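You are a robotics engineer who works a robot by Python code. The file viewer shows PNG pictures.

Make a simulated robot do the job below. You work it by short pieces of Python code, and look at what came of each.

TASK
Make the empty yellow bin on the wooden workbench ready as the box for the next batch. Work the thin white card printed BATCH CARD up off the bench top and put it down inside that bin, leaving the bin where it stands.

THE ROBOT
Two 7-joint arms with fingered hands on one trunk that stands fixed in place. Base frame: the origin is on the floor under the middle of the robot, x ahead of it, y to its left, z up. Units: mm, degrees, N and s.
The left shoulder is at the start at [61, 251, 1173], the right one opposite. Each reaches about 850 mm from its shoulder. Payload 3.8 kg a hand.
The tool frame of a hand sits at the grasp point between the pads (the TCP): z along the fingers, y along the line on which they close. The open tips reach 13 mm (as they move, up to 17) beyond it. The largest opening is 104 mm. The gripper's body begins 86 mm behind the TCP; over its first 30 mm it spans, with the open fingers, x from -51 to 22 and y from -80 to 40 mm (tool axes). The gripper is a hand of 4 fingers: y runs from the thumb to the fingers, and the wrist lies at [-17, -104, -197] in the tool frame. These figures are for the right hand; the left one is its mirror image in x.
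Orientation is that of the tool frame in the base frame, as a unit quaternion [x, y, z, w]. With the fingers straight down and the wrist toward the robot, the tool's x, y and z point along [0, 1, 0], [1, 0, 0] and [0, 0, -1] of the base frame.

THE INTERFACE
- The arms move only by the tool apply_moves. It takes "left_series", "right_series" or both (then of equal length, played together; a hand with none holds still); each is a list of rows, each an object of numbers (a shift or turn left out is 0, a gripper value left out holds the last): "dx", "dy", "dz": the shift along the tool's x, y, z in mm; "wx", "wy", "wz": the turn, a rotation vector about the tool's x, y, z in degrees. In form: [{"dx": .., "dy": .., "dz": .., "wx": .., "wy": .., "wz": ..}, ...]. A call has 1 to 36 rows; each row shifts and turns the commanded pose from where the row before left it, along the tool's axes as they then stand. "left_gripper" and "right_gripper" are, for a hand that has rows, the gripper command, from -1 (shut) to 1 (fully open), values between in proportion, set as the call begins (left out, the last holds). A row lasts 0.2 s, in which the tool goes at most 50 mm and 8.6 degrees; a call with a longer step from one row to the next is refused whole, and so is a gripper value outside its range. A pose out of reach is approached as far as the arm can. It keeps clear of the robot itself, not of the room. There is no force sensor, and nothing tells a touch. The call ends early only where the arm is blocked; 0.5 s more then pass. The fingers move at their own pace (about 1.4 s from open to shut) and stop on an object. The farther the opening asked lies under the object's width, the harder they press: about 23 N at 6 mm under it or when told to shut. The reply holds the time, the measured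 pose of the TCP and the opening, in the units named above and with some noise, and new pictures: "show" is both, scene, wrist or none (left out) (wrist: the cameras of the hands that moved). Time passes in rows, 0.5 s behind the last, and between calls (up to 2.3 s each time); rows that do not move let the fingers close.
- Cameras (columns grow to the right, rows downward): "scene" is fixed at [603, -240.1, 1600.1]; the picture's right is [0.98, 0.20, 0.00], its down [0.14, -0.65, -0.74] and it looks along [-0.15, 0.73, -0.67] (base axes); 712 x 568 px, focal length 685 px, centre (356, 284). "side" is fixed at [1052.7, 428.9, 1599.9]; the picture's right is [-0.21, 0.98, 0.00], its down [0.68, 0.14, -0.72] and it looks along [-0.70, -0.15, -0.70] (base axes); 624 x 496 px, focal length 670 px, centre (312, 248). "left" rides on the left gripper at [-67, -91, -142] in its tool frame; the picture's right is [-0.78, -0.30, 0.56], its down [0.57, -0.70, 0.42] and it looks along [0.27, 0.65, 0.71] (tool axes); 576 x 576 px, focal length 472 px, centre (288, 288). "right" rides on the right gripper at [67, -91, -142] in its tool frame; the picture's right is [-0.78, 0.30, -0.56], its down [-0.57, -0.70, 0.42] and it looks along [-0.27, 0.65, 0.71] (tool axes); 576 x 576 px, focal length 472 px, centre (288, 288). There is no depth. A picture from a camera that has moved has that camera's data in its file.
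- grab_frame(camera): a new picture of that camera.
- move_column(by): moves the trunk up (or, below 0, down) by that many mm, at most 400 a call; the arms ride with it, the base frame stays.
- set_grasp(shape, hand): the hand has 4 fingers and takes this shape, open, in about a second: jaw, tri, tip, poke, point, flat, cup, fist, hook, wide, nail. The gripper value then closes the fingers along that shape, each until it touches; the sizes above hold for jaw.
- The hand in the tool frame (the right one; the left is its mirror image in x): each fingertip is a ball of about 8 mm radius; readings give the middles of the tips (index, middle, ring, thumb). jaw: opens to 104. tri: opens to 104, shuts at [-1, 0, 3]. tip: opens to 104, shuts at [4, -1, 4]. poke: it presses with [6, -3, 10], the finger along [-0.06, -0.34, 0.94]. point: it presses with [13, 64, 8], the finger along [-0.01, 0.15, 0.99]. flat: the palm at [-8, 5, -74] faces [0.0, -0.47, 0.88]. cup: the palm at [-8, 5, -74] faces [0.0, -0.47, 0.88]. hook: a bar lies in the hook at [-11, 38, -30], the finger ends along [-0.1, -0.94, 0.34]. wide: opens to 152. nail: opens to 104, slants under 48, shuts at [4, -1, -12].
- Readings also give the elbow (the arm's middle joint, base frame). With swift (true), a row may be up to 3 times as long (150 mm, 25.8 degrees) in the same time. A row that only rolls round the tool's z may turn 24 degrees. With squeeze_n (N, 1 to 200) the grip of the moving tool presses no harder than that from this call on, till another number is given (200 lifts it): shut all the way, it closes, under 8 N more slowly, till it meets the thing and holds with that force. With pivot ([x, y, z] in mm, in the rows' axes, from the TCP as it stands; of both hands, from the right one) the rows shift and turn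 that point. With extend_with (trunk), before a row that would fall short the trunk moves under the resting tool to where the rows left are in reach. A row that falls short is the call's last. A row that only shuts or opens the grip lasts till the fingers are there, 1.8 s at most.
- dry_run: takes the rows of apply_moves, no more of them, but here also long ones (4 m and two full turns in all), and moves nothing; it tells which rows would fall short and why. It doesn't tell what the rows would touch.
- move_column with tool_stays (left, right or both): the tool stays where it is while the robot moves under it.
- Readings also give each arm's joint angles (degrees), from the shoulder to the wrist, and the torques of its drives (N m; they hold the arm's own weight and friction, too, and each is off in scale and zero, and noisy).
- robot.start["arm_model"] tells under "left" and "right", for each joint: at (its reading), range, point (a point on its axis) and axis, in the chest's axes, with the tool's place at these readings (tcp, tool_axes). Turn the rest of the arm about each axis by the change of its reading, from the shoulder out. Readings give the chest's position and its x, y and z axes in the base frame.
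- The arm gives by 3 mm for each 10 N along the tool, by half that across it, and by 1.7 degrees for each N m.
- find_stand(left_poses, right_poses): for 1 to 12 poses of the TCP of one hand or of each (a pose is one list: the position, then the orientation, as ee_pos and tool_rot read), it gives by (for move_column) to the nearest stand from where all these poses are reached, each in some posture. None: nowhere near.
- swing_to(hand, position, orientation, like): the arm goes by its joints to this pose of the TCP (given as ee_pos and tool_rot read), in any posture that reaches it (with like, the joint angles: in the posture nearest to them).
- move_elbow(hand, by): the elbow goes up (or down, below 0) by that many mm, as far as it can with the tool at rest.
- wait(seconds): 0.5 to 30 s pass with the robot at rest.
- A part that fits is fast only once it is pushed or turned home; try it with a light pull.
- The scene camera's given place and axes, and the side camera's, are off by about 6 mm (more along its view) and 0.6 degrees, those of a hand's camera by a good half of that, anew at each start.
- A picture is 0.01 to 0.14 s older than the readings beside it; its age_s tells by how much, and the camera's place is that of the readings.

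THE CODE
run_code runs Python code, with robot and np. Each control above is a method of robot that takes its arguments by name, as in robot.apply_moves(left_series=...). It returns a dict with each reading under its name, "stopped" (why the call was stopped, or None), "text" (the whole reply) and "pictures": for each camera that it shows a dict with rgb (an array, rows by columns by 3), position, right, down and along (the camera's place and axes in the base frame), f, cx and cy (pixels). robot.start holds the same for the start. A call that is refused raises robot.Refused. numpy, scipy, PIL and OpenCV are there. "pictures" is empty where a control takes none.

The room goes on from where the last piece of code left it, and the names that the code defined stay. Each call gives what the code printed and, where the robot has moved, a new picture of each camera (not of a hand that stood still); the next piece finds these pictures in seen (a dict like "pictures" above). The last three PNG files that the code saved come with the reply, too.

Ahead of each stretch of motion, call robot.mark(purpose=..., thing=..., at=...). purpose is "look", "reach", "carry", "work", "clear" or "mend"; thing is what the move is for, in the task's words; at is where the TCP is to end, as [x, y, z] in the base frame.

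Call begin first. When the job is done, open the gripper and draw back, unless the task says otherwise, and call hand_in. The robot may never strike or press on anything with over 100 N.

Request:
begin()

```text
The code runs in /workdir/runs/start0.
t: 0.0
left_ee_pos: [281.3, 412.0, 1252.0]
left_tool_rot: [0.707, 0.707, -0.001, 0.0]
left_gripper_width: 103.9
left_shape: jaw
left_fingertips: [[-12.4, 59.0, 3.3], [11.3, 60.0, 4.3], [34.7, 60.3, 0.1], [0.3, -59.9, 1.1]]
left_joint angles: [63.5, 110.8, -1.9, 123.2, 116.9, -94.6, 30.2]
left_joint torques: [0.91, 8.14, 4.86, -3.37, -0.45, 0.82, -0.02]
left_elbow: [-20.0, 550.9, 1257.7]
right_ee_pos: [470.9, 57.2, 1177.7]
right_tool_rot: [0.706, 0.708, -0.001, 0.0]
right_gripper_width: 103.6
right_shape: jaw
right_fingertips: [[11.5, 59.3, 2.3], [-11.4, 59.3, 4.6], [-35.2, 58.9, 0.6], [-0.2, -59.4, 0.3]]
right_joint angles: [121.4, 5.5, -80.1, 94.3, -101.3, 99.4, -93.2]
right_joint torques: [13.72, 2.34, 6.74, -1.77, -0.76, -0.27, 0.03]
right_elbow: [351.7, -253.3, 1315.6]
trunk travel left (down, up): [-325.0, 431.0]
chest position: [44.3, 2.6, 1173.2]
chest axes: [[0.9937, 0.0002, -0.1121], [-0.0004, 1.0, -0.0015], [0.1121, 0.0016, 0.9937]]
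at 0 s; pictures: scene, right, left, side
```

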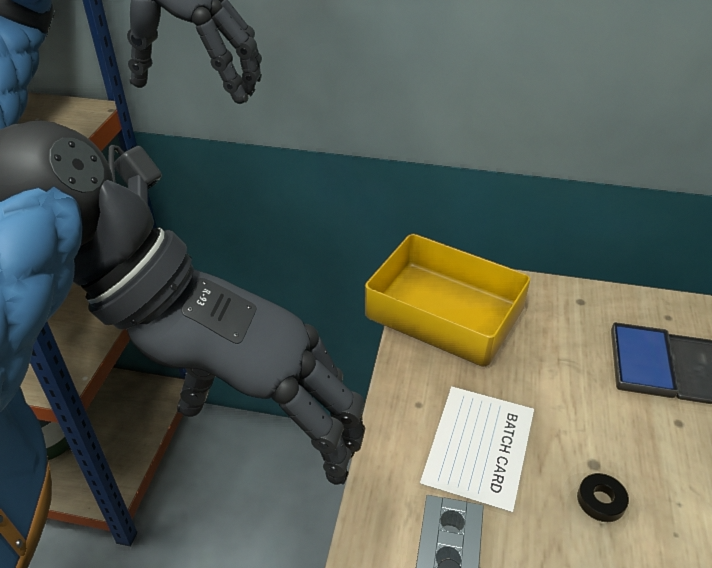

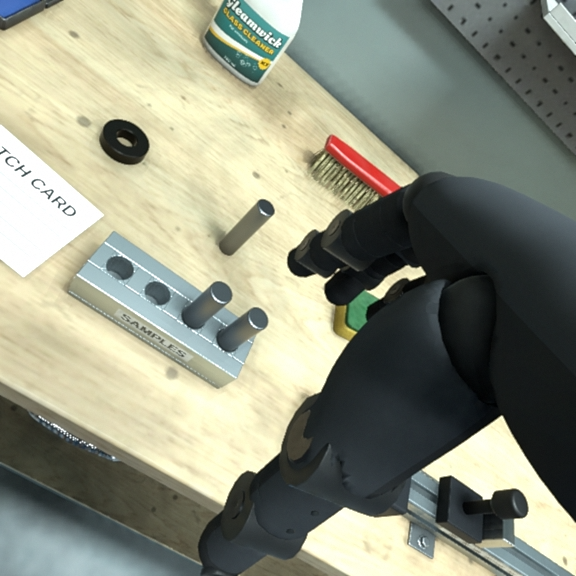

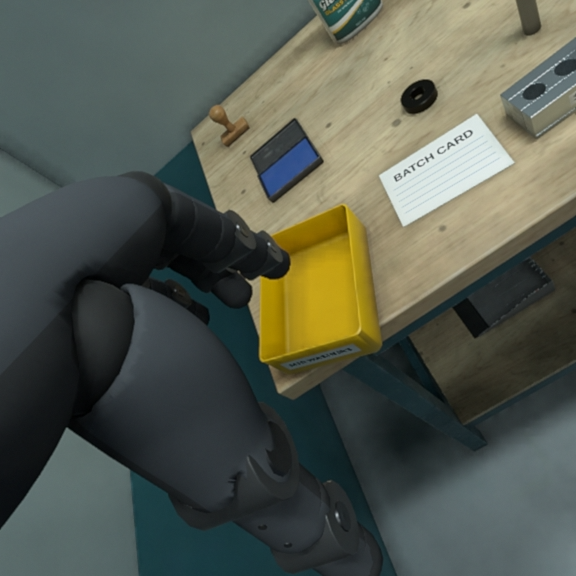

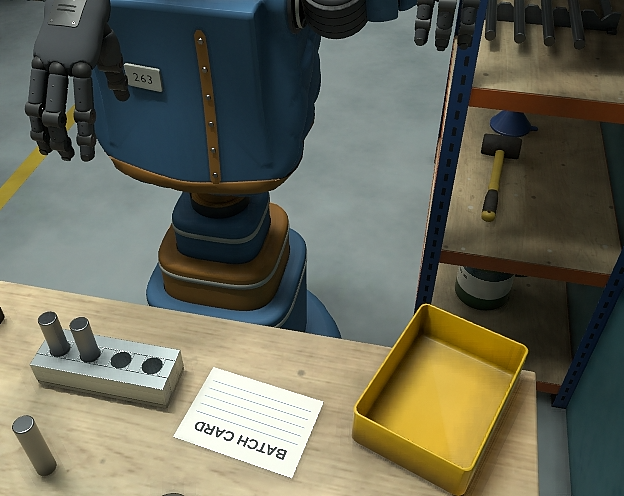

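```python
import numpy as np, cv2
from PIL import Image
S=robot.start
print(S.keys())
P=S['pictures']
for k,v in P.items():
    print(k,{a:(b if a!='rgb' else b.shape) for a,b in v.items()})
    Image.fromarray(v['rgb']).save(f'/workdir/runs/start0/s_{k}.png')
def crop(img,x0,y0,x1,y1,s,name):
    c=cv2.resize(img[y0:y1,x0:x1],None,fx=s,fy=s,interpolation=cv2.INTER_CUBIC)
    Image.fromarray(c).save(name)
crop(P['scene']['rgb'],320,210,600,568,3,'c1.png')
crop(P['side']['rgb'],150,280,560,496,3,'c2.png')
print(S['arm_model'])
print(S['text'])
```

```text
dict_keys(['stopped', 'text', 't', 'left_ee_pos', 'left_tool_rot', 'left_gripper_width', 'left_shape', 'left_fingertips', 'left_joint angles', 'left_joint torques', 'left_elbow', 'right_ee_pos', 'right_tool_rot', 'right_gripper_width', 'right_shape', 'right_fingertips', 'right_joint angles', 'right_joint torques', 'right_elbow', 'trunk travel left (down, up)', 'chest position', 'chest axes', 'pictures', 'arm_model'])
scene {'position': array([ 603. , -240.1, 1600.1]), 'right': array([0.9791, 0.2033, 0.    ]), 'down': array([ 0.1359, -0.6544, -0.7438]), 'along': array([-0.1512,  0.7283, -0.6684]), 'f': 685.1, 'cx': 356.0, 'cy': 284.0, 'age_s': 0.061, 'rgb': (568, 712, 3)}
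right {'position': array([ 379.4,  125.9, 1319.2]), 'right': array([ 0.2964, -0.775 ,  0.5581]), 'down': array([-0.7022, -0.573 , -0.4227]), 'along': array([ 0.6474, -0.2667, -0.714 ]), 'f': 472.3, 'cx': 288.0, 'cy': 288.0, 'age_s': 0.028, 'rgb': (576, 576, 3)}
left {'position': array([ 190.2,  344.5, 1395.9]), 'right': array([-0.2973, -0.7764, -0.5557]), 'down': array([-0.702 ,  0.5723, -0.424 ]), 'along': array([ 0.6472,  0.2641, -0.7152]), 'f': 472.3, 'cx': 288.0, 'cy': 288.0, 'age_s': 0.029, 'rgb': (576, 576, 3)}
side {'position': array([1052.7,  428.9, 1599.9]), 'right': array([-0.2081,  0.9781,  0.    ]), 'down': array([ 0.6812,  0.1449, -0.7176]), 'along': array([-0.7019, -0.1493, -0.6964]), 'f': 669.7, 'cx': 312.0, 'cy': 248.0, 'age_s': 0.073, 'rgb': (496, 624, 3)}
{'left': {'at': [63.5, 110.82, -1.94, 123.22, 116.88, -94.6, 30.23], 'range': [[-66.0, 170.0], [-23.0, 147.0], [-147.0, 147.0], [2.0, 144.0], [-164.0, 164.0], [-115.0, 115.0], [-172.0, 172.0]], 'point': [[16.9, 179.8, 0.9], [16.9, 248.8, 1.0], [-13.9, 339.2, 16.4], [-71.9, 550.4, 78.4], [-17.9, 525.8, 158.5], [97.4, 424.0, 290.1], [135.3, 424.2, 250.3]], 'axis': [[0.0002, -1.0, -0.0015], [0.444, -0.0013, 0.896], [0.3186, -0.9344, -0.1592], [0.822, 0.356, -0.4446], [-0.5695, 0.5029, -0.6502], [-0.3646, -0.8635, -0.3486], [-0.6887, -0.0019, 0.725]], 'slides': [False, False, False, False, False, False, False], 'tcp': [223.5, 407.7, 106.7], 'tool_axes': [[-0.0006, 1.0, 0.0021], [0.9935, 0.0003, 0.1137], [0.1137, 0.0021, -0.9935]]}, 'right': {'at': [121.41, 5.53, -80.11, 94.27, -101.34, 99.39, -93.16], 'range': [[-66.0, 170.0], [-23.0, 147.0], [-147.0, 147.0], [2.0, 144.0], [-164.0, 164.0], [-115.0, 115.0], [-172.0, 172.0]], 'point': [[17.0, -183.4, 0.3], [17.0, -252.5, 0.2], [99.0, -261.8, 50.6], [290.1, -254.8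, 174.0], [308.3, -161.7, 204.9], [293.6, 37.6, 236.9], [331.5, 37.7, 197.0]], 'axis': [[0.0002, -1.0, -0.0015], [0.5234, 0.0014, -0.8521], [0.8481, -0.0971, 0.5208], [-0.5297, -0.1724, 0.8305], [-0.0723, 0.9847, 0.1583], [-0.7245, 0.0572, -0.6869], [0.6881, 0.0015, -0.7256]], 'slides': [False, False, False, False, False, False, False], 'tcp': [419.6, 54.8, 53.4], 'tool_axes': [[0.0004, 1.0, 0.0025], [0.9936, -0.0007, 0.1129], [0.1129, 0.0025, -0.9936]]}}
t: 0.0
left_ee_pos: [281.3, 412.0, 1252.0]
left_tool_rot: [0.707, 0.707, -0.001, 0.0]
left_gripper_width: 103.9
left_shape: jaw
left_fingertips: [[-12.4, 59.0, 3.3], [11.3, 60.0, 4.3], [34.7, 60.3, 0.1], [0.3, -59.9, 1.1]]
left_joint angles: [63.5, 110.8, -1.9, 123.2, 116.9, -94.6, 30.2]
left_joint torques: [0.91, 8.14, 4.86, -3.37, -0.45, 0.82, -0.02]
left_elbow: [-20.0, 550.9, 1257.7]
right_ee_pos: [470.9, 57.2, 1177.7]
right_tool_rot: [0.706, 0.708, -0.001, 0.0]
right_gripper_width: 103.6
right_shape: jaw
right_fingertips: [[11.5, 59.3, 2.3], [-11.4, 59.3, 4.6], [-35.2, 58.9, 0.6], [-0.2, -59.4, 0.3]]
right_joint angles: [121.4, 5.5, -80.1, 94.3, -101.3, 99.4, -93.2]
right_joint torques: [13.72, 2.34, 6.74, -1.77, -0.76, -0.27, 0.03]
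right_elbow: [351.7, -253.3, 1315.6]
trunk travel left (down, up): [-325.0, 431.0]
chest position: [44.3, 2.6, 1173.2]
chest axes: [[0.9937, 0.0002, -0.1121], [-0.0004, 1.0, -0.0015], [0.1121, 0.0016, 0.9937]]
at 0 s; pictures: s_side.png, c1.png, c2.png
```

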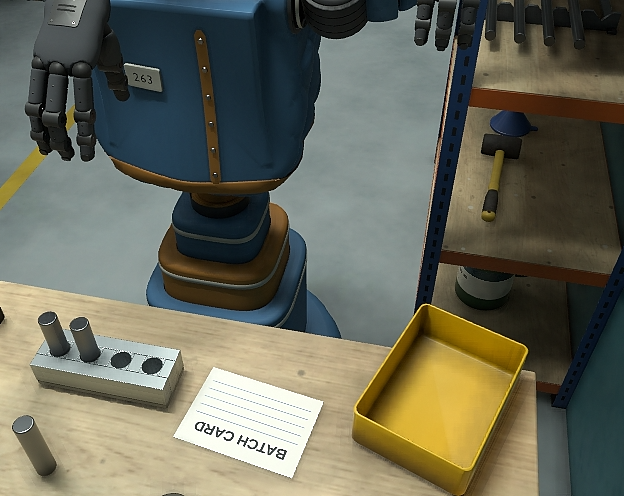

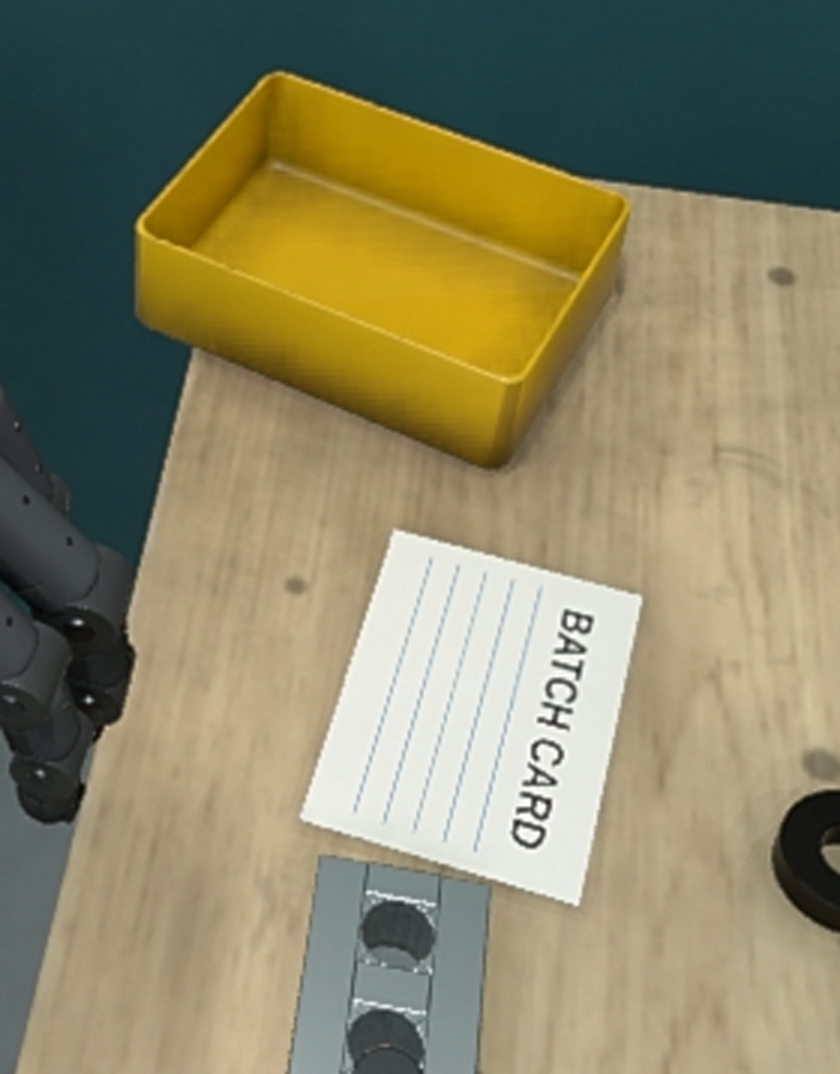

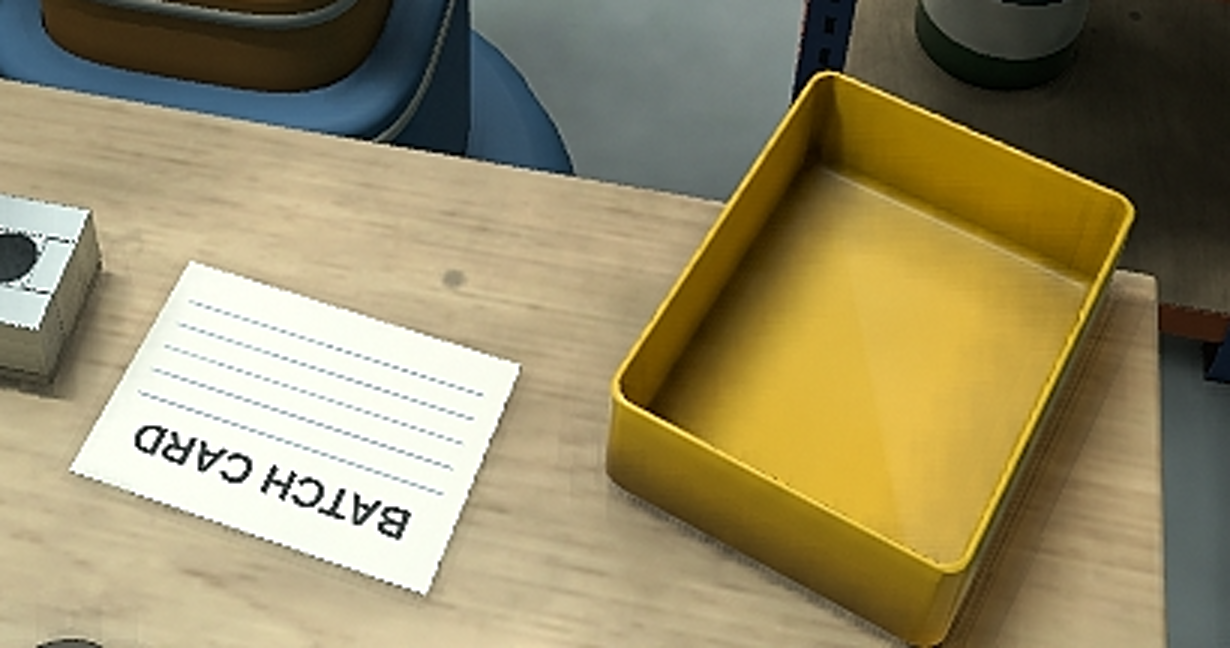

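```python
def ray(c,u,v):
    d=c['along']+c['right']*(u-c['cx'])/c['f']+c['down']*(v-c['cy'])/c['f']
    return np.array(c['position'],float),d/np.linalg.norm(d)
def proj(c,p):
    q=np.array(p,float)-c['position']
    z=q@c['along']
    return np.array([c['cx']+c['f']*(q@c['right'])/z,c['cy']+c['f']*(q@c['down'])/z])
def tri(obs):
    A=np.zeros((3,3));b=np.zeros(3)
    for c,(u,v) in obs:
        o,d=ray(c,u,v);M=np.eye(3)-np.outer(d,d);A+=M;b+=M@o
    p=np.linalg.solve(A,b)
    return p,[np.round(proj(c,p)-uv,1) for c,uv in obs]
def onz(c,u,v,z):
    o,d=ray(c,u,v);return o+d*(z-o[2])/d[2]
crop(P['left']['rgb'],230,90,576,420,3,'c1.png')
crop(P['right']['rgb'],0,100,300,500,3,'c2.png')
sc=lambda x,y:(320+(x+.5)/3-.5,210+(y+.5)/3-.5)
sd=lambda x,y:(150+(x+.5)/3-.5,280+(y+.5)/3-.5)
# card corners: near-left, far-left, far-right, near-right
card={'NL':[sc(394,529),sd(521,367),(404,226)],'FL':[sc(643,596),sd(427,596),(379,177)],'FR':[sc(579,906),sd(69,470),(477,114)],'NR':[sc(301,819),sd(192,261),(514,162)]}
for k,v in card.items():
    print(k,tri([(P['scene'],v[0]),(P['side'],v[1])]),tri([(P['scene'],v[0]),(P['side'],v[1]),(P['left'],v[2])]))
```

```text
NL (array([607.91004761, 348.83756745, 903.02745546]), [array([0.4, 0.5]), array([ 0.5, -0.5])]) (array([606.58173812, 346.94816513, 901.53003356]), [array([-0.8,  2.2]), array([-0.9, -1.1]), array([-3.1,  0.4])])
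FL (array([713.20354815, 333.74794453, 904.67363883]), [array([-0.4, -0.4]), array([-0.4,  0.4])]) (array([711.41516373, 333.03898137, 900.94624729]), [array([-2.3,  1.7]), array([-0.6,  0.4]), array([-2.5, -0.6])])
FR (array([691.52929458, 185.78073377, 902.33864153]), [array([-1.1, -1.1]), array([-1.1,  1. ])]) (array([690.36304214, 184.09900981, 901.27813399]), [array([-2.4,  0.5]), array([-2. ,  0.4]), array([-2.6,  0.6])])
NR (array([586.18143079, 201.63616923, 900.73777258]), [array([-0.5, -0.7]), array([-0.5,  0.5])]) (array([585.56563598, 199.55250103, 901.30634896]), [array([-1.3,  0.5]), array([-2. , -0.4]), array([-2.9,  1.3])])
at 0 s; pictures: c1.png, c2.png
```

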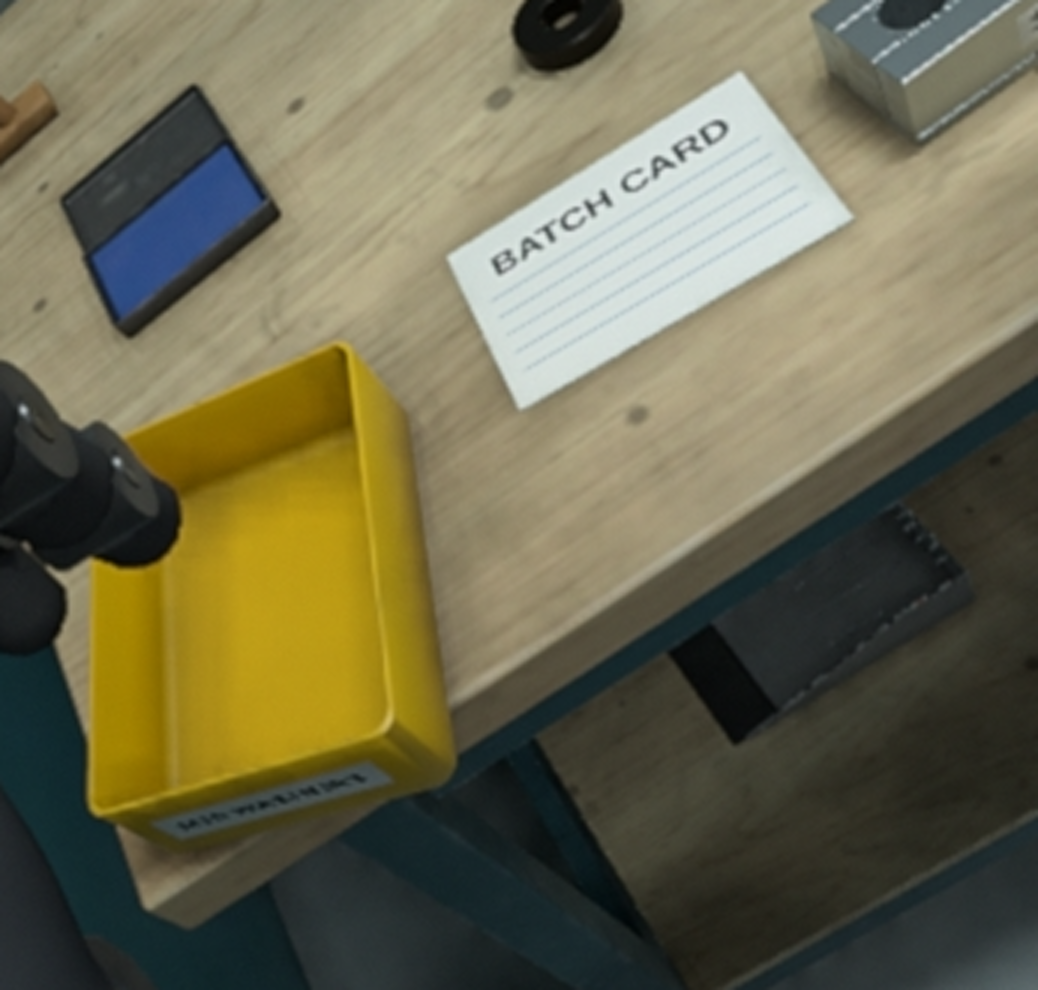

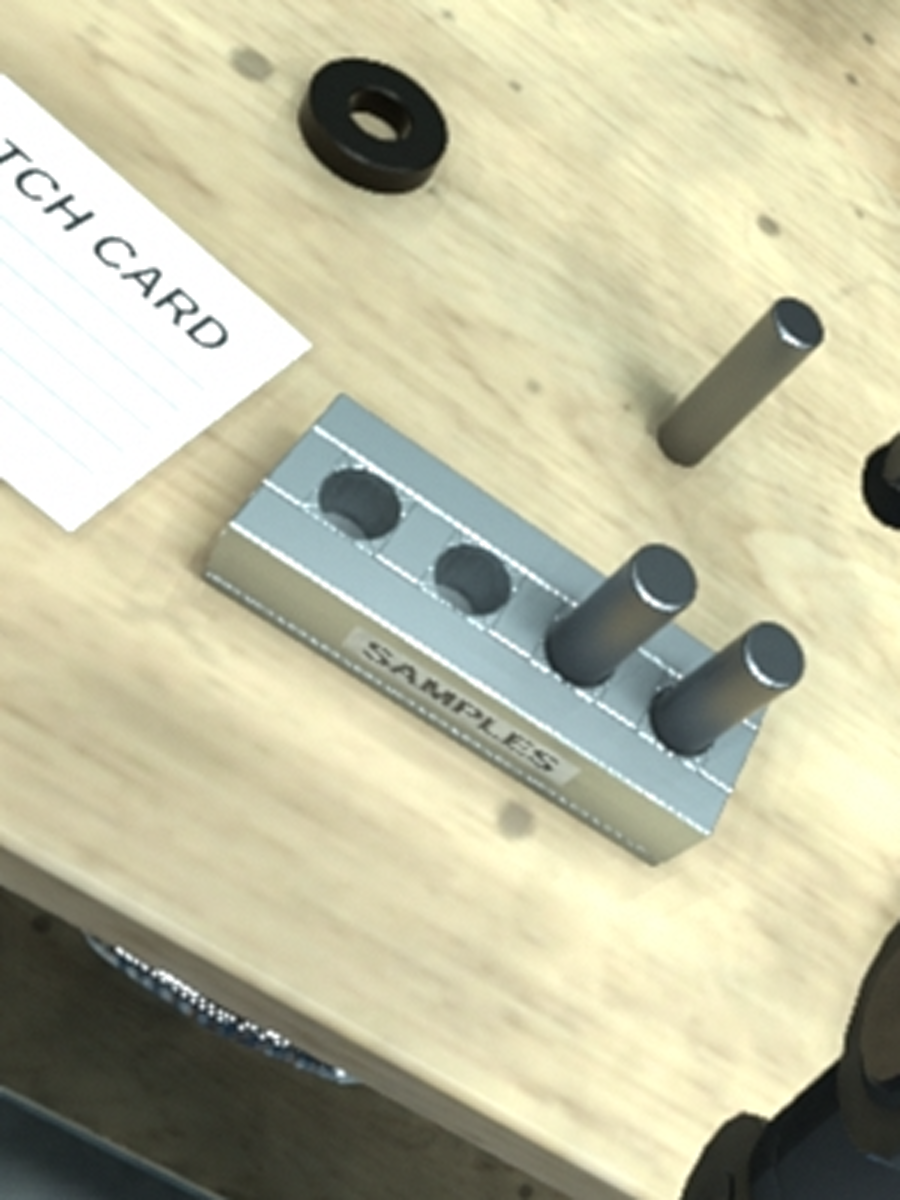

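```python
np.set_printoptions(precision=1,suppress=True,linewidth=160)
lf=lambda x,y:(230+(x+.5)/3-.5,90+(y+.5)/3-.5)
rt=lambda x,y:(0+(x+.5)/3-.5,100+(y+.5)/3-.5)
Z=901
print('edge scene',[onz(P['scene'],*sc(*p),Z) for p in [(193,350),(130,610),(78,822),(16,1070)]])
print('edge side',[onz(P['side'],*sd(*p),Z) for p in [(0,80),(370,141),(720,203),(1155,274)]])
print('edge left',[onz(P['left'],*lf(*p),Z) for p in [(452,705),(1036,315),(145,905)]])
print('edge left low',[onz(P['left'],*lf(*p),Z-40) for p in [(456,752),(1036,378),(190,928)]])
print('edge right',[onz(P['right'],*rt(*p),Z) for p in [(0,835),(600,1195)]])
# bin rim corners
bn={'NL':[sc(277,70),sd(1133,205),lf(95,812)],'FL':[sc(630,200),sd(958,572),None],'FR':[sc(517,383),sd(613,388),lf(343,343)],'NR':[sc(137,228),sd(826,71),lf(392,728)]}
for k,v in bn.items():
    o=[(P['scene'],v[0]),(P['side'],v[1])]+([(P['left'],v[2])] if v[2] else [])
    print(k,tri(o))
print('rack',tri([(P['scene'],sc(319,856)),(P['side'],sd(92,210)),(P['right'],rt(232,524)),(P['left'],lf(906,80))]))
print('rack',tri([(P['scene'],sc(489,885)),(P['side'],sd(38,328)),(P['right'],rt(342,394)),(P['left'],lf(812,17))]))
print('card',tri([(P['scene'],sc(579,906)),(P['side'],sd(69,470)),(P['right'],rt(313,346)),(P['left'],lf(741,71))]))
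print('card',tri([(P['scene'],sc(301,819)),(P['side'],sd(192,261)),(P['right'],rt(71,532)),(P['left'],lf(854,216))]))
print('card LR',tri([(P['right'],rt(313,346)),(P['left'],lf(741,71))]),tri([(P['right'],rt(71,532)),(P['left'],lf(854,216))]))
```

```text
edge scene [array([502.4, 441.2, 901. ]), array([503. , 284.9, 901. ]), array([503.2, 182.1, 901. ]), array([503. ,  82.2, 901. ])]
edge side [array([507.4,  84.7, 901. ]), array([506.8, 259.5, 901. ]), array([508.6, 416.4, 901. ]), array([507.6, 599.8, 901. ])]
edge left [array([499., 435., 901.]), array([499.3, 180.7, 901. ]), array([500.9, 596.7, 901. ])]
edge left low [array([503.2, 450.9, 861. ]), array([501. , 184.6, 861. ]), array([502.4, 598.9, 861. ])]
edge right [array([501.9, 161.7, 901. ]), array([495.7, -30.6, 901. ])]
NL (array([518.4, 579. , 960. ]), [array([-0.7,  3.8]), array([ 1.1, -1.9]), array([-3.5, -0.9])])
FL (array([695.5, 516.4, 964.9]), [array([0.4, 0.5]), array([ 0.6, -0.7])])
FR (array([648.1, 389.5, 960.5]), [array([-1.9,  1.1]), array([-0.4,  0.7]), array([-2. , -0.7])])
NR (array([472. , 452. , 958.3]), [array([-0.4,  3.1]), array([-0.1, -1.7]), array([-3.8,  0.1])])
rack (array([594.4, 163.2, 938.4]), [array([-1.6, -0. ]), array([-2.3, -0.6]), array([1.7, 0.2]), array([-3.7,  2.7])])
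rack (array([653.7, 163.7, 938.1]), [array([-2.9,  0.2]), array([-1.6,  0.3]), array([ 1.7, -0.2]), array([-3. ,  1.4])])
card (array([690.1, 184.5, 901.3]), [array([-2.6,  0.1]), array([-1.6,  0.2]), array([ 1.9, -0.3]), array([-2.4,  1.5])])
card (array([585.2, 199.6, 901.1]), [array([-1.6,  0.5]), array([-1.8, -0.6]), array([ 1.6, -0.5]), array([-3.1,  2. ])])
card LR (array([681.4, 184.2, 910. ]), [array([-0. ,  0.5]), array([-0.3, -0.1])]) (array([579.3, 198.4, 909.2]), [array([-0. ,  0.9]), array([-0.7, -0.2])])
at 0 s; pictures: none, as the robot has not moved
```

```python
from scipy.spatial.transform import Rotation as Ro, Slerp
R0=np.array([[0,1,0],[1,0,0],[0,0,-1]],float).T
def Rz(a): return Ro.from_euler('z',a,degrees=True).as_matrix()
def Ry(a): return Ro.from_euler('y',a,degrees=True).as_matrix()
def Rx(a): return Ro.from_euler('x',a,degrees=True).as_matrix()
def ori(yaw,dip,roll=0):
    # dip 90: fingers straight down, 0: horizontal with the fingers on top
    return Rz(yaw)@Ry(-(90-dip))@R0@Rz(roll)
def rows_from(start,poses):
    p,R=start;out=[]
    for q,Q in poses:
        d=R.T@(np.array(q,float)-p);w=Ro.from_matrix(R.T@Q).as_rotvec(degrees=True)
        out.append(dict(dx=float(d[0]),dy=float(d[1]),dz=float(d[2]),wx=float(w[0]),wy=float(w[1]),wz=float(w[2])))
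        p,R=np.array(q,float),Q
    return out
def pose(r): return np.array(r['left_ee_pos'],float),Ro.from_quat(r['left_tool_rot']).as_matrix()
cmd=pose(S)
print(ori(0,0))
way=[((600,262,940),ori(0,95)),((600,262,912),ori(0,95)),((470,262,912),ori(0,95)),((465,262,915),ori(-4,60)),((470,262,900),ori(-8,30)),((483,268,901),ori(-8,0)),((483,268,980),ori(-8,10)),((530,370,1060),ori(35,35)),((580,475,1050),ori(70.5,50)),((580,475,972),ori(70.5,50))]
r=robot.dry_run(left_series=rows_from(cmd,way))
print(r['text'])
print(r.keys())
g=robot.grab_frame(camera='left');print(g.keys());print(g['text'])
```

```text
[[ 0.  0.  1.]
 [ 1.  0.  0.]
 [ 0.  1. -0.]]
left hand would fall short: row 5, 6, 7, 8 (row 5: joint 1, 2 at its end (1 is at the shoulder); short by 8.0 mm and 12.0 degrees; another posture of the arm reaches the last pose; with extend_with the robot looks for a place from which the rows are in reach)
left fingertips at the last pose, as now bent (base frame): [[606.0, 514.0, 1010.0], [585.0, 523.0, 1010.0], [561.0, 529.0, 1013.0], [564.0, 431.0, 935.0]]
dict_keys(['stopped', 'text', 'left hand would fall short', 'left fingertips at the last pose, as now bent (base frame)', 'pictures'])
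dict_keys(['stopped', 'text', 'taken', 'pictures'])
taken
at 0 s; pictures: scene, side
```

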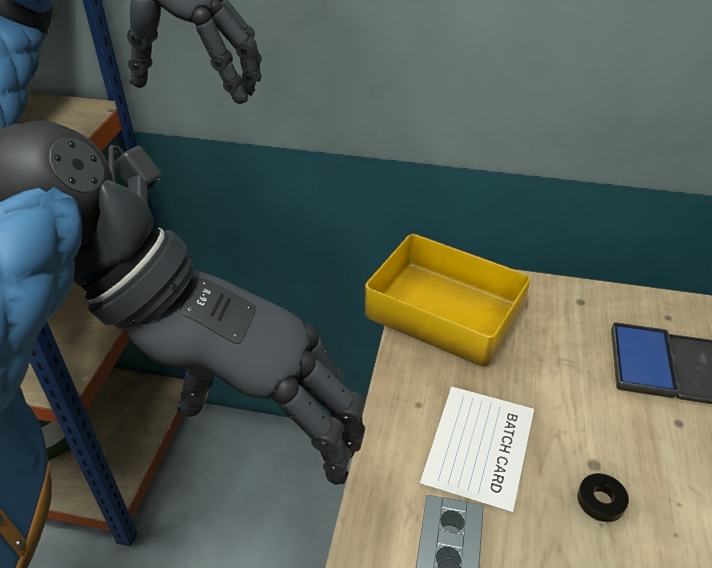

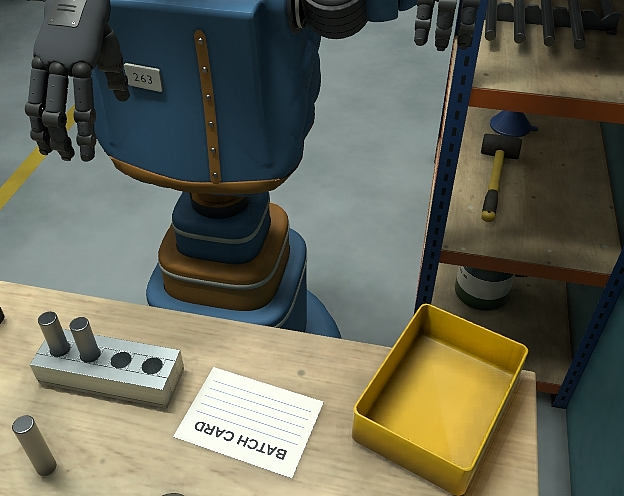

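```python
from scipy.optimize import least_squares
AM=S['arm_model']['left']
CP=np.array(S['chest position']);CA=np.array(S['chest axes']).T
at=np.array(AM['at']);RG=np.array(AM['range']);PT=np.array(AM['point']);AX=np.array(AM['axis']);AX/=np.linalg.norm(AX,axis=1)[:,None]
def fk(q,cp=None,ca=None):
    cp=CP if cp is None else cp; ca=CA if ca is None else ca
    R=np.eye(3);t=np.zeros(3);pts=[]
    for i in range(7):
        pts.append(cp+ca@(R@PT[i]+t))
        Ri=Ro.from_rotvec(AX[i]*np.radians(q[i]-at[i])).as_matrix()
        t=R@(PT[i]-Ri@PT[i])+t;R=R@Ri
    return cp+ca@(R@np.array(AM['tcp'])+t),ca@R@np.array(AM['tool_axes']).T,np.array(pts)
p,R,pts=fk(at);print(p,R,pts)
print(CA)
p2,R2,pts2=fk(at,CP,CA.T);print(p2,R2,pts2)
```

```text
[ 278.2  410.5 1253.6] [[-0.  1.  0.]
 [ 1.  0.  0.]
 [ 0.  0. -1.]] [[  61.1  182.4 1171.9]
 [  61.1  251.4 1171.9]
 [  32.2  341.8 1190.5]
 [ -18.6  553.1 1258.3]
 [  44.1  528.7 1331.9]
 [ 173.4  427.1 1449.9]
 [ 206.6  427.2 1406.1]]
[[ 1.  -0.   0.1]
 [ 0.   1.   0. ]
 [-0.1 -0.   1. ]]
[ 254.5  410.1 1304.9] [[-0.   1.   0.2]
 [ 1.  -0.   0. ]
 [ 0.   0.2 -1. ]] [[  61.   182.4 1176.3]
 [  61.   251.4 1176.5]
 [  28.7  341.8 1188.5]
 [ -35.8  552.9 1243.9]
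 [   8.9  528.2 1329.5]
 [ 108.7  426.1 1473.1]
 [ 150.8  426.4 1437.8]]
at 0 s; pictures: none, as the robot has not moved
```

```python
print('post foot scene',onz(P['scene'],125,543,0),'far foot side',onz(P['side'],558,406,0))
for uv in [(428,290),(445,150),(468,20)]:
    o,d=ray(P['side'],*uv);print([o+d*(z-o[2])/d[2] for z in (0,300,600,900,1200)])
for uv in [(125,543),(85,440),(45,345),(125,110),(95,10)]:
    o,d=ray(P['scene'],*uv);print([o+d*(z-o[2])/d[2] for z in (0,300,600,900,1200)])
def ik(p,R,q0,w=0.0,cp=None):
    def f(q):
        a,B,_=fk(q,cp)
        return np.r_[a-p,Ro.from_matrix(B.T@R).as_rotvec(degrees=True)*4,w*(q-q0)]
    s=least_squares(f,np.clip(q0,RG[:,0]+1e-3,RG[:,1]-1e-3),bounds=(RG[:,0],RG[:,1]))
    return s.x,np.linalg.norm(s.fun[:6])
rng=np.random.default_rng(0)
for nm,(p,R) in dict(press=way[1],drag=way[2],pinch=way[5],place=way[9]).items():
    print(nm);L=[]
    for i in range(40):
        q,e=ik(np.array(p,float),R,rng.uniform(RG[:,0],RG[:,1]),0.001)
        if e<1:L.append(np.r_[q,fk(q)[2][3]])
    L=sorted(L,key=lambda a:a[-1])
    for a in L[::2]:print('  ',a)
```

```text
post foot scene [-121.5  454.7    0. ] far foot side [-88.7 880.1   0. ]
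[array([-447.5,  491.9,    0. ]), array([-166.2,  480.1,  300. ]), array([115.1, 468.3, 600. ]), array([396.4, 456.5, 900. ]), array([ 677.7,  444.7, 1200. ])]
[array([-1227.6,   493.1,     0. ]), array([-800.1,  481.1,  300. ]), array([-372.5,  469. ,  600. ]), array([ 55.1, 457. , 900. ]), array([ 482.7,  445. , 1200. ])]
[array([-2423.5,   532.3,     0. ]), array([-1771.7,   512.9,   300. ]), array([-1119.8,   493.5,   600. ]), array([-468. ,  474.1,  900. ]), array([ 183.8,  454.7, 1200. ])]
[array([-121.5,  454.7,    0. ]), array([ 14.3, 324.5, 300. ]), array([150.2, 194.2, 600. ]), array([286. ,  63.9, 900. ]), array([ 421.8,  -66.4, 1200. ])]
[array([-366.4,  712.7,    0. ]), array([-184.6,  534.1,  300. ]), array([ -2.9, 355.4, 600. ]), array([178.9, 176.8, 900. ]), array([ 360.6,   -1.8, 1200. ])]
[array([-668.1, 1018.3,    0. ]), array([-429.8,  782.4,  300. ]), array([-191.4,  546.4,  600. ]), array([ 46.9, 310.5, 900. ]), array([ 285.2,   74.6, 1200. ])]
[array([-1118.4,  2516.2,     0. ]), array([-795.7, 1999.4,  300. ]), array([-472.9, 1482.6,  600. ]), array([-150.2,  965.9,  900. ]), array([ 172.6,  449.1, 1200. ])]
[array([-1892.8,  3696.6,     0. ]), array([-1424.9,  2958.5,   300. ]), array([-956.9, 2220.4,  600. ]), array([-489. , 1482.3,  900. ]), array([ -21.1,  744.3, 1200. ])]
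press
   [  43.4   -0.4    5.2   96.8   -0.9 -101.9   -5.3  279.2  251.7  932.6]
   [  43.7   12.7   -7.6   96.8   13.5 -100.3    9.   275.9  318.5  939.1]
   [  49.2   29.4  -26.6   96.8 -148.9   93.1 -153.5  276.   398.5  979.5]
   [  59.1   40.6  -45.7   96.8   43.1  -84.1   38.3  279.5  445.3 1032.1]
   [  67.5   45.4  -59.    96.8   49.   -78.1   44.2  282.7  463.1 1067.6]
   [  84.2   49.3  -82.8   96.8   57.2  -67.8   52.3  289.1  476.8 1126.8]
   [ 100.9   48.4 -106.1   96.8 -116.1   57.5 -121.3  296.1  473.9 1182.7]
   [ 109.4   46.1 -118.4   96.8 -112.6   51.4 -117.9  300.4  465.6 1213.3]
   [ -62.6  137.9   49.3   96.8 -108.8   44.4 -114.3  305.2  450.9 1245.7]
drag
   [  26.4   10.1   -0.3  127.5   10.8 -115.     7.   197.9  307.6  883.9]
   [  27.3   22.4   -7.8  127.5   21.7 -111.3   20.8  195.7  370.7  902.7]
   [  31.5  -21.2   19.1  127.5  -19.  -112.5  -30.1  216.1  144.   908.7]
   [ 32.2 -23.   20.6 127.5 159.4 111.8 147.8 217.7 135.  913.5]
   [  30.1   34.2  -16.1  127.5   30.9 -105.5   33.   196.5  425.9  935.2]
   [  31.6   37.9  -19.3  127.6   33.5 -103.3   36.6  197.4  441.8  948.4]
   [  89.7   64.6  -93.5  127.5 -128.1   71.2 -110.1  224.6  530.1 1151.1]
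   [ 104.7   63.2 -111.   127.6   53.1  -65.5   74.7  230.9  526.8 1186.3]
   [ 125.2   56.3 -136.   127.6   54.   -54.8   83.8  243.   508.2 1248.2]
   [ -51.9  125.5   40.3  127.5   54.   -52.8   85.6  245.4  502.8 1259.6]
   [ 133.3   50.1 -147.   127.5 -126.4   48.1  -90.   250.8  488.6 1284.1]
   [ -42.2  135.1   26.2  127.5   52.4  -42.9   95.5  256.7  469.7 1309.5]
   [ -36.5  147.    15.2  127.5 -133.4   32.5  -70.2  268.6  420.6 1354. ]
   [ -36.5  147.    15.2  127.5   46.5  -32.6  109.9  268.5  420.6 1354. ]
pinch
   [ -9.6   1.7   9.  100.  -14.7  45.2  23.7   0.9 265.8 854.1]
   [-10.4  12.8  -1.1 100.    6.7  44.3   6.7  -0.9 322.5 862.2]
   [   0.7  -23.    36.1  100.1  124.8  -62.1 -127.    55.5  141.4  867.4]
   [   0.7  -23.    36.1  100.1  124.8  -62.1 -127.    55.5  141.4  867.4]
   [  0.7 -23.   36.1 100.  -55.2  62.1  53.   55.5 141.4 867.4]
   [  0.7 -23.   36.1 100.  -55.2  62.1  53.   55.5 141.4 867.4]
   [  -3.4   37.6  -28.   100.  -131.5  -57.5  155.3   42.5  437.   907.3]
   [  4.8  46.1 -43.1 100.1  60.7  66.6 -32.1  76.4 469.7 933.3]
   [  28.9   54.9  -78.1  100.  -102.9  -84.3  141.   147.1  498.5  981.2]
   [ 36.   55.4 -87.7 100.  -99.4 -88.6 140.1 165.  500.  992.4]
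   [ 36.9  55.4 -88.8 100.1  81.   89.1 -40.  167.1 500.1 993.7]
   [  71.7   45.3 -138.6  100.   -78.6 -115.   140.6  270.7  467.  1051.7]
place
   [ 35.4  -4.9  10.8  98.2 -70.3 -72.2  45.3 243.1 229.2 905. ]
   [ 36.4  -9.   14.8  98.2 -73.3 -68.   43.8 246.  208.6 909.6]
   [ 39.2 -17.1  23.5  98.2 -79.5 -59.   41.4 253.4 168.2 925. ]
   [ 40.7 -20.1  27.1  98.2 -82.  -55.5  40.7 256.7 153.5 933.2]
   [  47.4   39.8  -40.3   98.3  -26.2 -110.3   77.8  249.   443.1  990.9]
   [  55.4   45.3  -53.3   98.3  164.   113.5  -93.5  256.7  464.2 1026. ]
   [  55.5   45.4  -53.5   98.3  -15.9 -113.5   86.7  256.8  464.4 1026.4]
   [  90.3   50.5 -102.4   98.2 -164.   113.5  -65.6  286.4  482.  1141.9]
   [  90.3   50.5 -102.4   98.2 -164.   113.5  -65.6  286.4  482.  1141.9]
   [ 101.7   47.7 -118.5   98.2 -153.9  110.4  -57.   297.4  472.6 1180.2]
   [ -66.   139.2   42.3   98.3   38.8 -103.9  133.7  312.6  447.1 1229.3]
   [ 114.8   40.1 -139.1   98.3   39.8 -103.3  134.5  313.8  444.4 1233.1]
   [ 119.1   35.6 -147.    98.2 -134.5   99.2  -41.1  321.   426.2 1254.2]
   [ -59.   147.    29.1   98.2 -131.6   96.8  -38.8  324.6  415.1 1264.6]
   [ -59.   147.    29.    98.3   48.4  -96.8  141.2  324.6  415.1 1264.6]
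at 0 s; pictures: none, as the robot has not moved
```

```python
def interp(way,dl=15,da=4):
    out=[]
    for (p,R),(q,Q) in zip(way[:-1],way[1:]):
        p=np.array(p,float);q=np.array(q,float);w=Ro.from_matrix(R.T@Q).as_rotvec()
        n=int(max(np.linalg.norm(q-p)/dl,np.degrees(np.linalg.norm(w))/da,1)+.999)
        for i in range(1,n+1): out.append((p+(q-p)*i/n,R@Ro.from_rotvec(w*i/n).as_matrix()))
    return out
def track(q,poses,every=4):
    for i,(p,R) in enumerate(poses):
        q,e=ik(p,R,q,0.02)
        if i%every==0 or i==len(poses)-1: print(p,q,round(e,1),fk(q)[2][3])
    return q
qpre,e=ik(np.array([605,262,975.]),ori(0,95),np.array([48,25,-22,97,25,-95,22.]),0.02);print(qpre,e)
for s in np.linspace(0,1,11):
    p,R,pts=fk(at+(qpre-at)*s);print(round(s,1),p,R[:,2]*10,'elbow',pts[3],'wrist',pts[5])
q=track(qpre,interp([((605,262,975),ori(0,95))]+way[1:]))
```

```text
[  54.9   24.3  -20.4   96.4   28.9 -103.1   21.7] 0.0014126539742031737
0.0 [ 278.2  410.5 1253.6] [  0.   0. -10.] elbow [ -18.6  553.1 1258.3] wrist [ 173.4  427.1 1449.9]
0.1 [ 319.6  427.3 1241.3] [  0.3  -0.2 -10. ] elbow [  22.3  567.  1233.1] wrist [ 209.1  447.9 1434.1]
0.2 [ 362.2  438.5 1223.4] [  0.5  -0.3 -10. ] elbow [  63.7  573.4 1205.8] wrist [ 248.   462.5 1413.6]
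0.3 [ 404.9  443.  1200.1] [  0.6  -0.5 -10. ] elbow [ 104.5  572.2 1177. ] wrist [ 288.9  469.6 1388.9]
0.4 [ 446.3  440.2 1172.1] [  0.6  -0.6 -10. ] elbow [ 143.9  563.5 1147.4] wrist [ 330.6  468.5 1360.8]
0.5 [ 485.2  429.6 1140.3] [  0.5  -0.7 -10. ] elbow [ 180.8  547.3 1117.7] wrist [ 371.6  458.6 1330.2]
0.6 [ 520.4  410.8 1106. ] [  0.3  -0.7 -10. ] elbow [ 214.4  524.2 1088.8] wrist [ 410.5  439.5 1298.1]
0.7 [ 550.8  384.  1070.8] [  0.   -0.6 -10. ] elbow [ 244.   494.7 1061.5] wrist [ 445.9  411.4 1265.8]
0.8 [ 575.4  349.7 1036.1] [ -0.3  -0.5 -10. ] elbow [ 268.9  459.4 1036.3] wrist [ 476.3  374.6 1234.5]
0.9 [ 593.6  308.7 1003.6] [ -0.6  -0.3 -10. ] elbow [ 288.7  419.2 1014.2] wrist [ 500.8  330.1 1205.4]
1.0 [605. 262. 975.] [ -0.9  -0.  -10. ] elbow [303.  375.  995.7] wrist [ 518.1  278.8 1179.9]
[604.  262.  962.4] [  53.3   24.5  -20.5   96.6   28.4 -101.7   21.8] 0.0 [297.5 376.  989. ]
[600. 262. 912.] [ 47.   25.1 -21.   96.8  26.6 -95.6  22. ] 0.0 [275.4 378.5 965.2]
[542.2 262.  912. ] [  39.2   28.5  -18.4  111.4   27.8 -101.1   26.1] 0.0 [240.8 397.1 945.4]
[484.4 262.  912. ] [  31.4   31.4  -15.3  124.4   29.  -105.7   29.9] 0.0 [205.3 412.8 931.1]
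[468.3 262.  913. ] [ 19.9  34.3 -11.8 135.   23.1 -94.5  30.6] 0.0 [152.4 428.3 916.6]
[466.1 262.  914.3] [  4.8  35.2  -7.8 140.8  12.1 -73.4  30.3] 0.0 [ 83.2 434.1 905.5]
[466.2 262.  911.2] [ -9.6  31.6  -4.  139.9  -0.  -47.1  30.3] 0.0 [ 13.9 418.6 898.7]
[468.8 262.  903.8] [-17.7  23.1  -0.5 132.3  -9.4 -18.2  29.9] 0.0 [-32.7 377.4 888.8]
[473.2 263.5 900.2] [-18.2  12.9   3.2 121.1 -12.8   9.   26.7] 0.0 [-42.5 324.9 874.1]
[479.8 266.5 900.8] [-13.5   5.9   6.1 107.7 -11.7  33.2  22.3] 0.0 [-20.1 287.6 860.6]
[483.  268.  927.3] [-12.    5.6   6.6 108.8 -11.   34.6  22.2] 0.0 [-11.9 286.1 858.4]
[483. 268. 980.] [-13.8  11.2   5.5 124.1 -11.   13.9  25.9] 0.0 [-19.8 316.7 865.3]
[ 497.5  299.4 1004.6] [ -9.8   4.1   7.1 132.7 -14.7  -8.1  22.2] 0.0 [  0.  278.  855.1]
[ 511.9  330.8 1029.2] [ -0.3  -3.3   7.1 137.4 -21.9 -30.   16.8] 0.0 [ 53.1 236.7 848.6]
[ 526.4  362.2 1053.8] [ 13.4 -10.4   7.2 136.5 -33.7 -48.2  10.5] 0.0 [129.3 196.8 860.1]
[ 545.   401.5 1057. ] [ 25.5 -16.1  11.  127.8 -49.8 -54.7  13.3] 0.0 [191.1 167.2 887.5]
[ 565.   443.5 1053. ] [ 37.4 -17.   16.2 114.5 -65.9 -60.4  22.5] 0.0 [245.8 165.  920.4]
[ 580.  475. 1037.] [ 44.8 -14.5  19.9 101.5 -75.9 -66.   32.5] 0.0 [278.9 180.4 943.1]
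[580. 475. 985.] [ 39.3 -14.3  20.2  99.1 -76.9 -63.   40.1] 0.0 [255.9 181.5 922.9]
[580. 475. 972.] [ 38.1 -14.2  20.3  98.2 -77.3 -62.3  42.1] 0.0 [250.5 182.2 918.6]
at 0 s; pictures: none, as the robot has not moved
```

```python
def show(r,keys=('t','stopped','left_ee_pos','left_tool_rot','left_gripper_width','left_fingertips','left_joint angles','left_joint torques','left_elbow','chest position')):
    for k in keys: print(k,r.get(k))
robot.mark(purpose='reach',thing='batch card',at=[611,266,916])
r=robot.set_grasp(shape='tri',hand='left');show(r)
p1=np.array([608,266,975.]);R1=ori(0,96)
q1,e=ik(p1,R1,qpre,0.02)
r=robot.swing_to(hand='left',position=p1.tolist(),orientation=Ro.from_matrix(R1).as_quat().tolist(),like=q1.tolist());show(r)
cmd=(p1,R1);rA=r
```

```text
t 0.9
stopped None
left_ee_pos [281.7, 411.8, 1252.3]
left_tool_rot [0.707, 0.707, -0.001, 0.0]
left_gripper_width 104.0
left_fingertips [[-12.4, 59.0, 3.3], [11.3, 60.0, 4.3], [30.0, -8.1, -49.0], [0.3, -59.9, 1.1]]
left_joint angles [63.2, 110.8, -1.8, 123.1, 116.9, -94.6, 30.2]
left_joint torques [1.4, 8.34, 4.94, -3.37, -0.44, 0.82, -0.01]
left_elbow [-18.2, 553.1, 1261.3]
chest position [44.3, 2.6, 1173.2]
t 5.3
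stopped None
left_ee_pos [608.2, 266.4, 974.4]
left_tool_rot [0.706, 0.706, -0.038, -0.035]
left_gripper_width 103.9
left_fingertips [[-12.4, 59.0, 3.3], [11.3, 60.0, 4.3], [30.1, -6.4, -54.1], [0.3, -59.9, 1.1]]
left_joint angles [56.7, 27.6, -23.7, 96.0, 33.2, -102.1, 24.4]
left_joint torques [20.03, 4.5, 5.6, 3.11, -0.27, 0.67, 0.04]
left_elbow [302.6, 390.0, 1007.4]
chest position [46.7, 0.9, 1172.8]
at 5 s; pictures: scene, left, side
```

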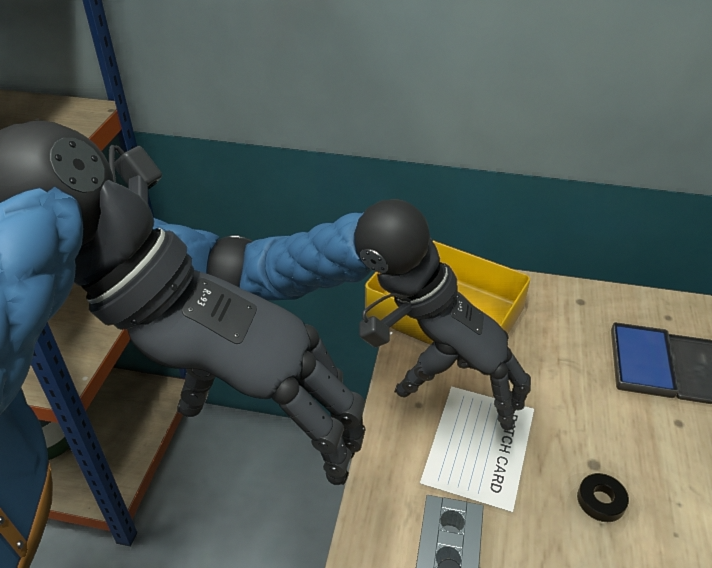

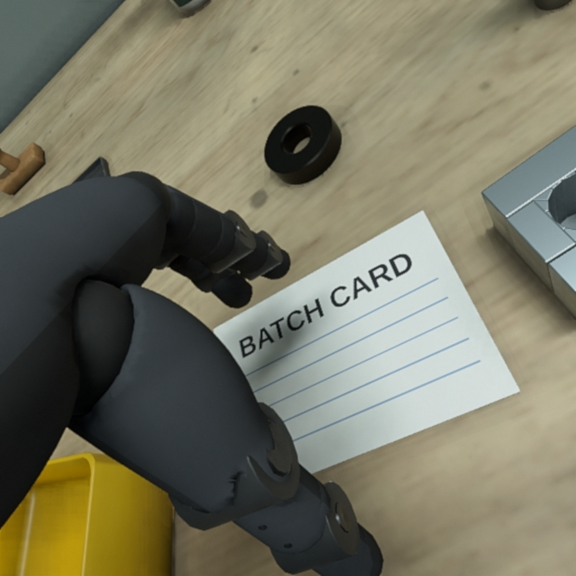

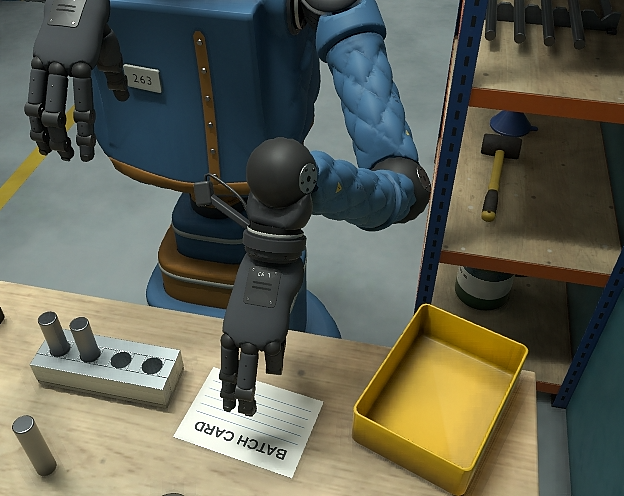

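```python
from scipy.ndimage import map_coordinates
V1={k:v for k,v in seen.items()}
def edgepts(img,a,b,t0=.08,t1=.92,n=30,hw=5,chan=2):
    a=np.array(a,float);b=np.array(b,float);d=(b-a)/np.linalg.norm(b-a);nn=np.array([-d[1],d[0]])
    g=cv2.GaussianBlur(img[:,:,chan].astype(float),(0,0),.7);out=[]
    s=np.arange(-hw,hw+.01,.25)
    for t in np.linspace(t0,t1,n):
        c=a+(b-a)*t;xy=c+s[:,None]*nn
        if xy.min()<1 or xy[:,0].max()>img.shape[1]-2 or xy[:,1].max()>img.shape[0]-2: continue
        v=map_coordinates(g,[xy[:,1],xy[:,0]],order=3,prefilter=False);gr=np.abs(np.gradient(v));i=gr.argmax()
        lo,hi=max(i-4,0),min(i+5,len(s));out.append(c+nn*(s[lo:hi]@gr[lo:hi]**2)/(gr[lo:hi]**2).sum())
    return np.array(out)
def fitl(pts):
    m=np.ones(len(pts),bool)
    for _ in range(4):
        c=pts[m].mean(0);n=np.linalg.svd(pts[m]-c)[2][1];e=(pts-c)@n;m=np.abs(e)<max(2*e[m].std(),.3)
    return pts[m]
C0=dict(NL=(606.6,347,901),FL=(711.4,333,901),FR=(690.2,184.3,901),NR=(585.4,199.6,901))
ED=[('NL','FL'),('FL','FR'),('FR','NR'),('NR','NL')]
views=[('scene',P['scene'],{}),('side',P['side'],{}),('right',P['right'],{0:None}),('left',P['left'],{}),('left',V1['left'],{0:None,1:(.1,.9),3:(.05,.55)})]
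obs=[];vis=V1['left']['rgb'].copy()
for nm,c,rule in views:
    for i,(a,b) in enumerate(ED):
        t=rule.get(i,(.08,.92))
        if t is None: continue
        e=edgepts(c['rgb'],proj(c,C0[a]),proj(c,C0[b]),*t,hw=7)
        if len(e)>5:
            e=fitl(e);obs.append((nm,c,i,e[np.linspace(0,len(e)-1,4).astype(int)]))
print({k:proj(V1['left'],v) for k,v in C0.items()})
names=['scene','side','right','left']
def corr(c,x):
    B=np.array([c['right'],c['down'],c['along']]).T
    B2=B@Ro.from_rotvec(x[3:6],degrees=True).as_matrix()
    d=dict(c);d['position']=np.array(c['position'])+B@x[:3];d['right'],d['down'],d['along']=B2.T;return d
def corners(x):
    cx,cy,z,a,w,l=x;u=np.array([np.cos(np.radians(a)),np.sin(np.radians(a)),0]);v=np.array([-u[1],u[0],0]);c=np.array([cx,cy,z])
    return dict(NL=c-u*w/2+v*l/2,FL=c+u*w/2+v*l/2,FR=c+u*w/2-v*l/2,NR=c-u*w/2-v*l/2)
sig={'scene':[3.5,3.5,6,.4,.4,.4],'side':[3.5,3.5,6,.4,.4,.4],'right':[2,2,3,.25,.25,.25],'left':[2,2,3,.25,.25,.25]}
def res(x,size):
    K=corners(x[:6]);o=[]
    for nm,c,i,e in obs:
        j=names.index(nm);cc=corr(c,x[6+6*j:12+6*j]);a=proj(cc,K[ED[i][0]]);b=proj(cc,K[ED[i][1]]);d=(b-a)/np.linalg.norm(b-a)
        o+=list(((e-a)@np.array([-d[1],d[0]]))/.6)
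    for j,nm in enumerate(names):o+=list(x[6+6*j:12+6*j]/sig[nm])
    if size:o+=[(x[4]-105)/.3,(x[5]-148)/.3]
    return np.array(o)
for size in (0,1):
    s=least_squares(res,np.r_[648,266,901,-8,105,148,np.zeros(24)],args=(size,))
    print(s.x[:6],np.sqrt(np.diag(np.linalg.inv(s.jac.T@s.jac)))[:6],s.cost);print(np.round(s.x[6:].reshape(4,6),2).tolist())
crop(V1['left']['rgb'],200,200,400,576,3,'c1.png')
crop(V1['scene']['rgb'],380,330,560,450,5,'c2.png')
crop(V1['side']['rgb'],190,320,330,430,6,'c3.png')
p,R=pose(rA)
for t in rA['left_fingertips']:
    w=p+R@np.array(t);print(w,[proj(V1[k],w) for k in ('left','scene','side')])
```

```text
{'NL': array([246.6, 486.6]), 'FL': array([214.7, 321.3]), 'FR': array([422.9, 202.3]), 'NR': array([517.2, 377.9])}
[650.2 271.  887.3  -8.5 107.5 152.7] [1.9 1.7 2.7 0.2 0.6 0.6] 186.6784424431473
[[-0.54, 3.13, 8.82, -0.27, 0.11, 0.3], [2.47, 1.6, -13.45, -0.35, 0.24, 0.1], [-1.56, 1.61, -0.84, -0.29, -0.2, -0.01], [-0.01, -1.64, -4.88, -1.18, -0.35, 0.11]]
[647.9 267.8 895.   -8.4 105.  149. ] [1.9 1.6 2.4 0.2 0.2 0.3] 212.58471254489132
[[0.25, 2.76, 19.33, -0.3, 0.08, 0.31], [0.45, 0.98, 0.69, -0.19, 0.09, 0.13], [-1.08, 0.99, -0.61, -0.21, -0.13, 0.03], [-0.16, -1.78, -5.48, -0.82, -0.27, -0.02]]
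[666.5 254.  965.1] [array([277.8, 260.6]), array([499.9, 423.4]), array([229.8, 399.4])]
[667.4 277.7 963.9] [array([239.9, 289.6]), array([501.5, 407.7]), array([250.3, 404.6])]
[ 607.4  296.7 1028.7] [array([123. , 397.2]), array([456.7, 349.9]), array([278.4, 328.2])]
[548.5 266.7 979.5] [array([353.3, 546.9]), array([399., 390.]), array([267.6, 312.7])]
at 5 s; pictures: c1.png, c2.png, c3.png
```

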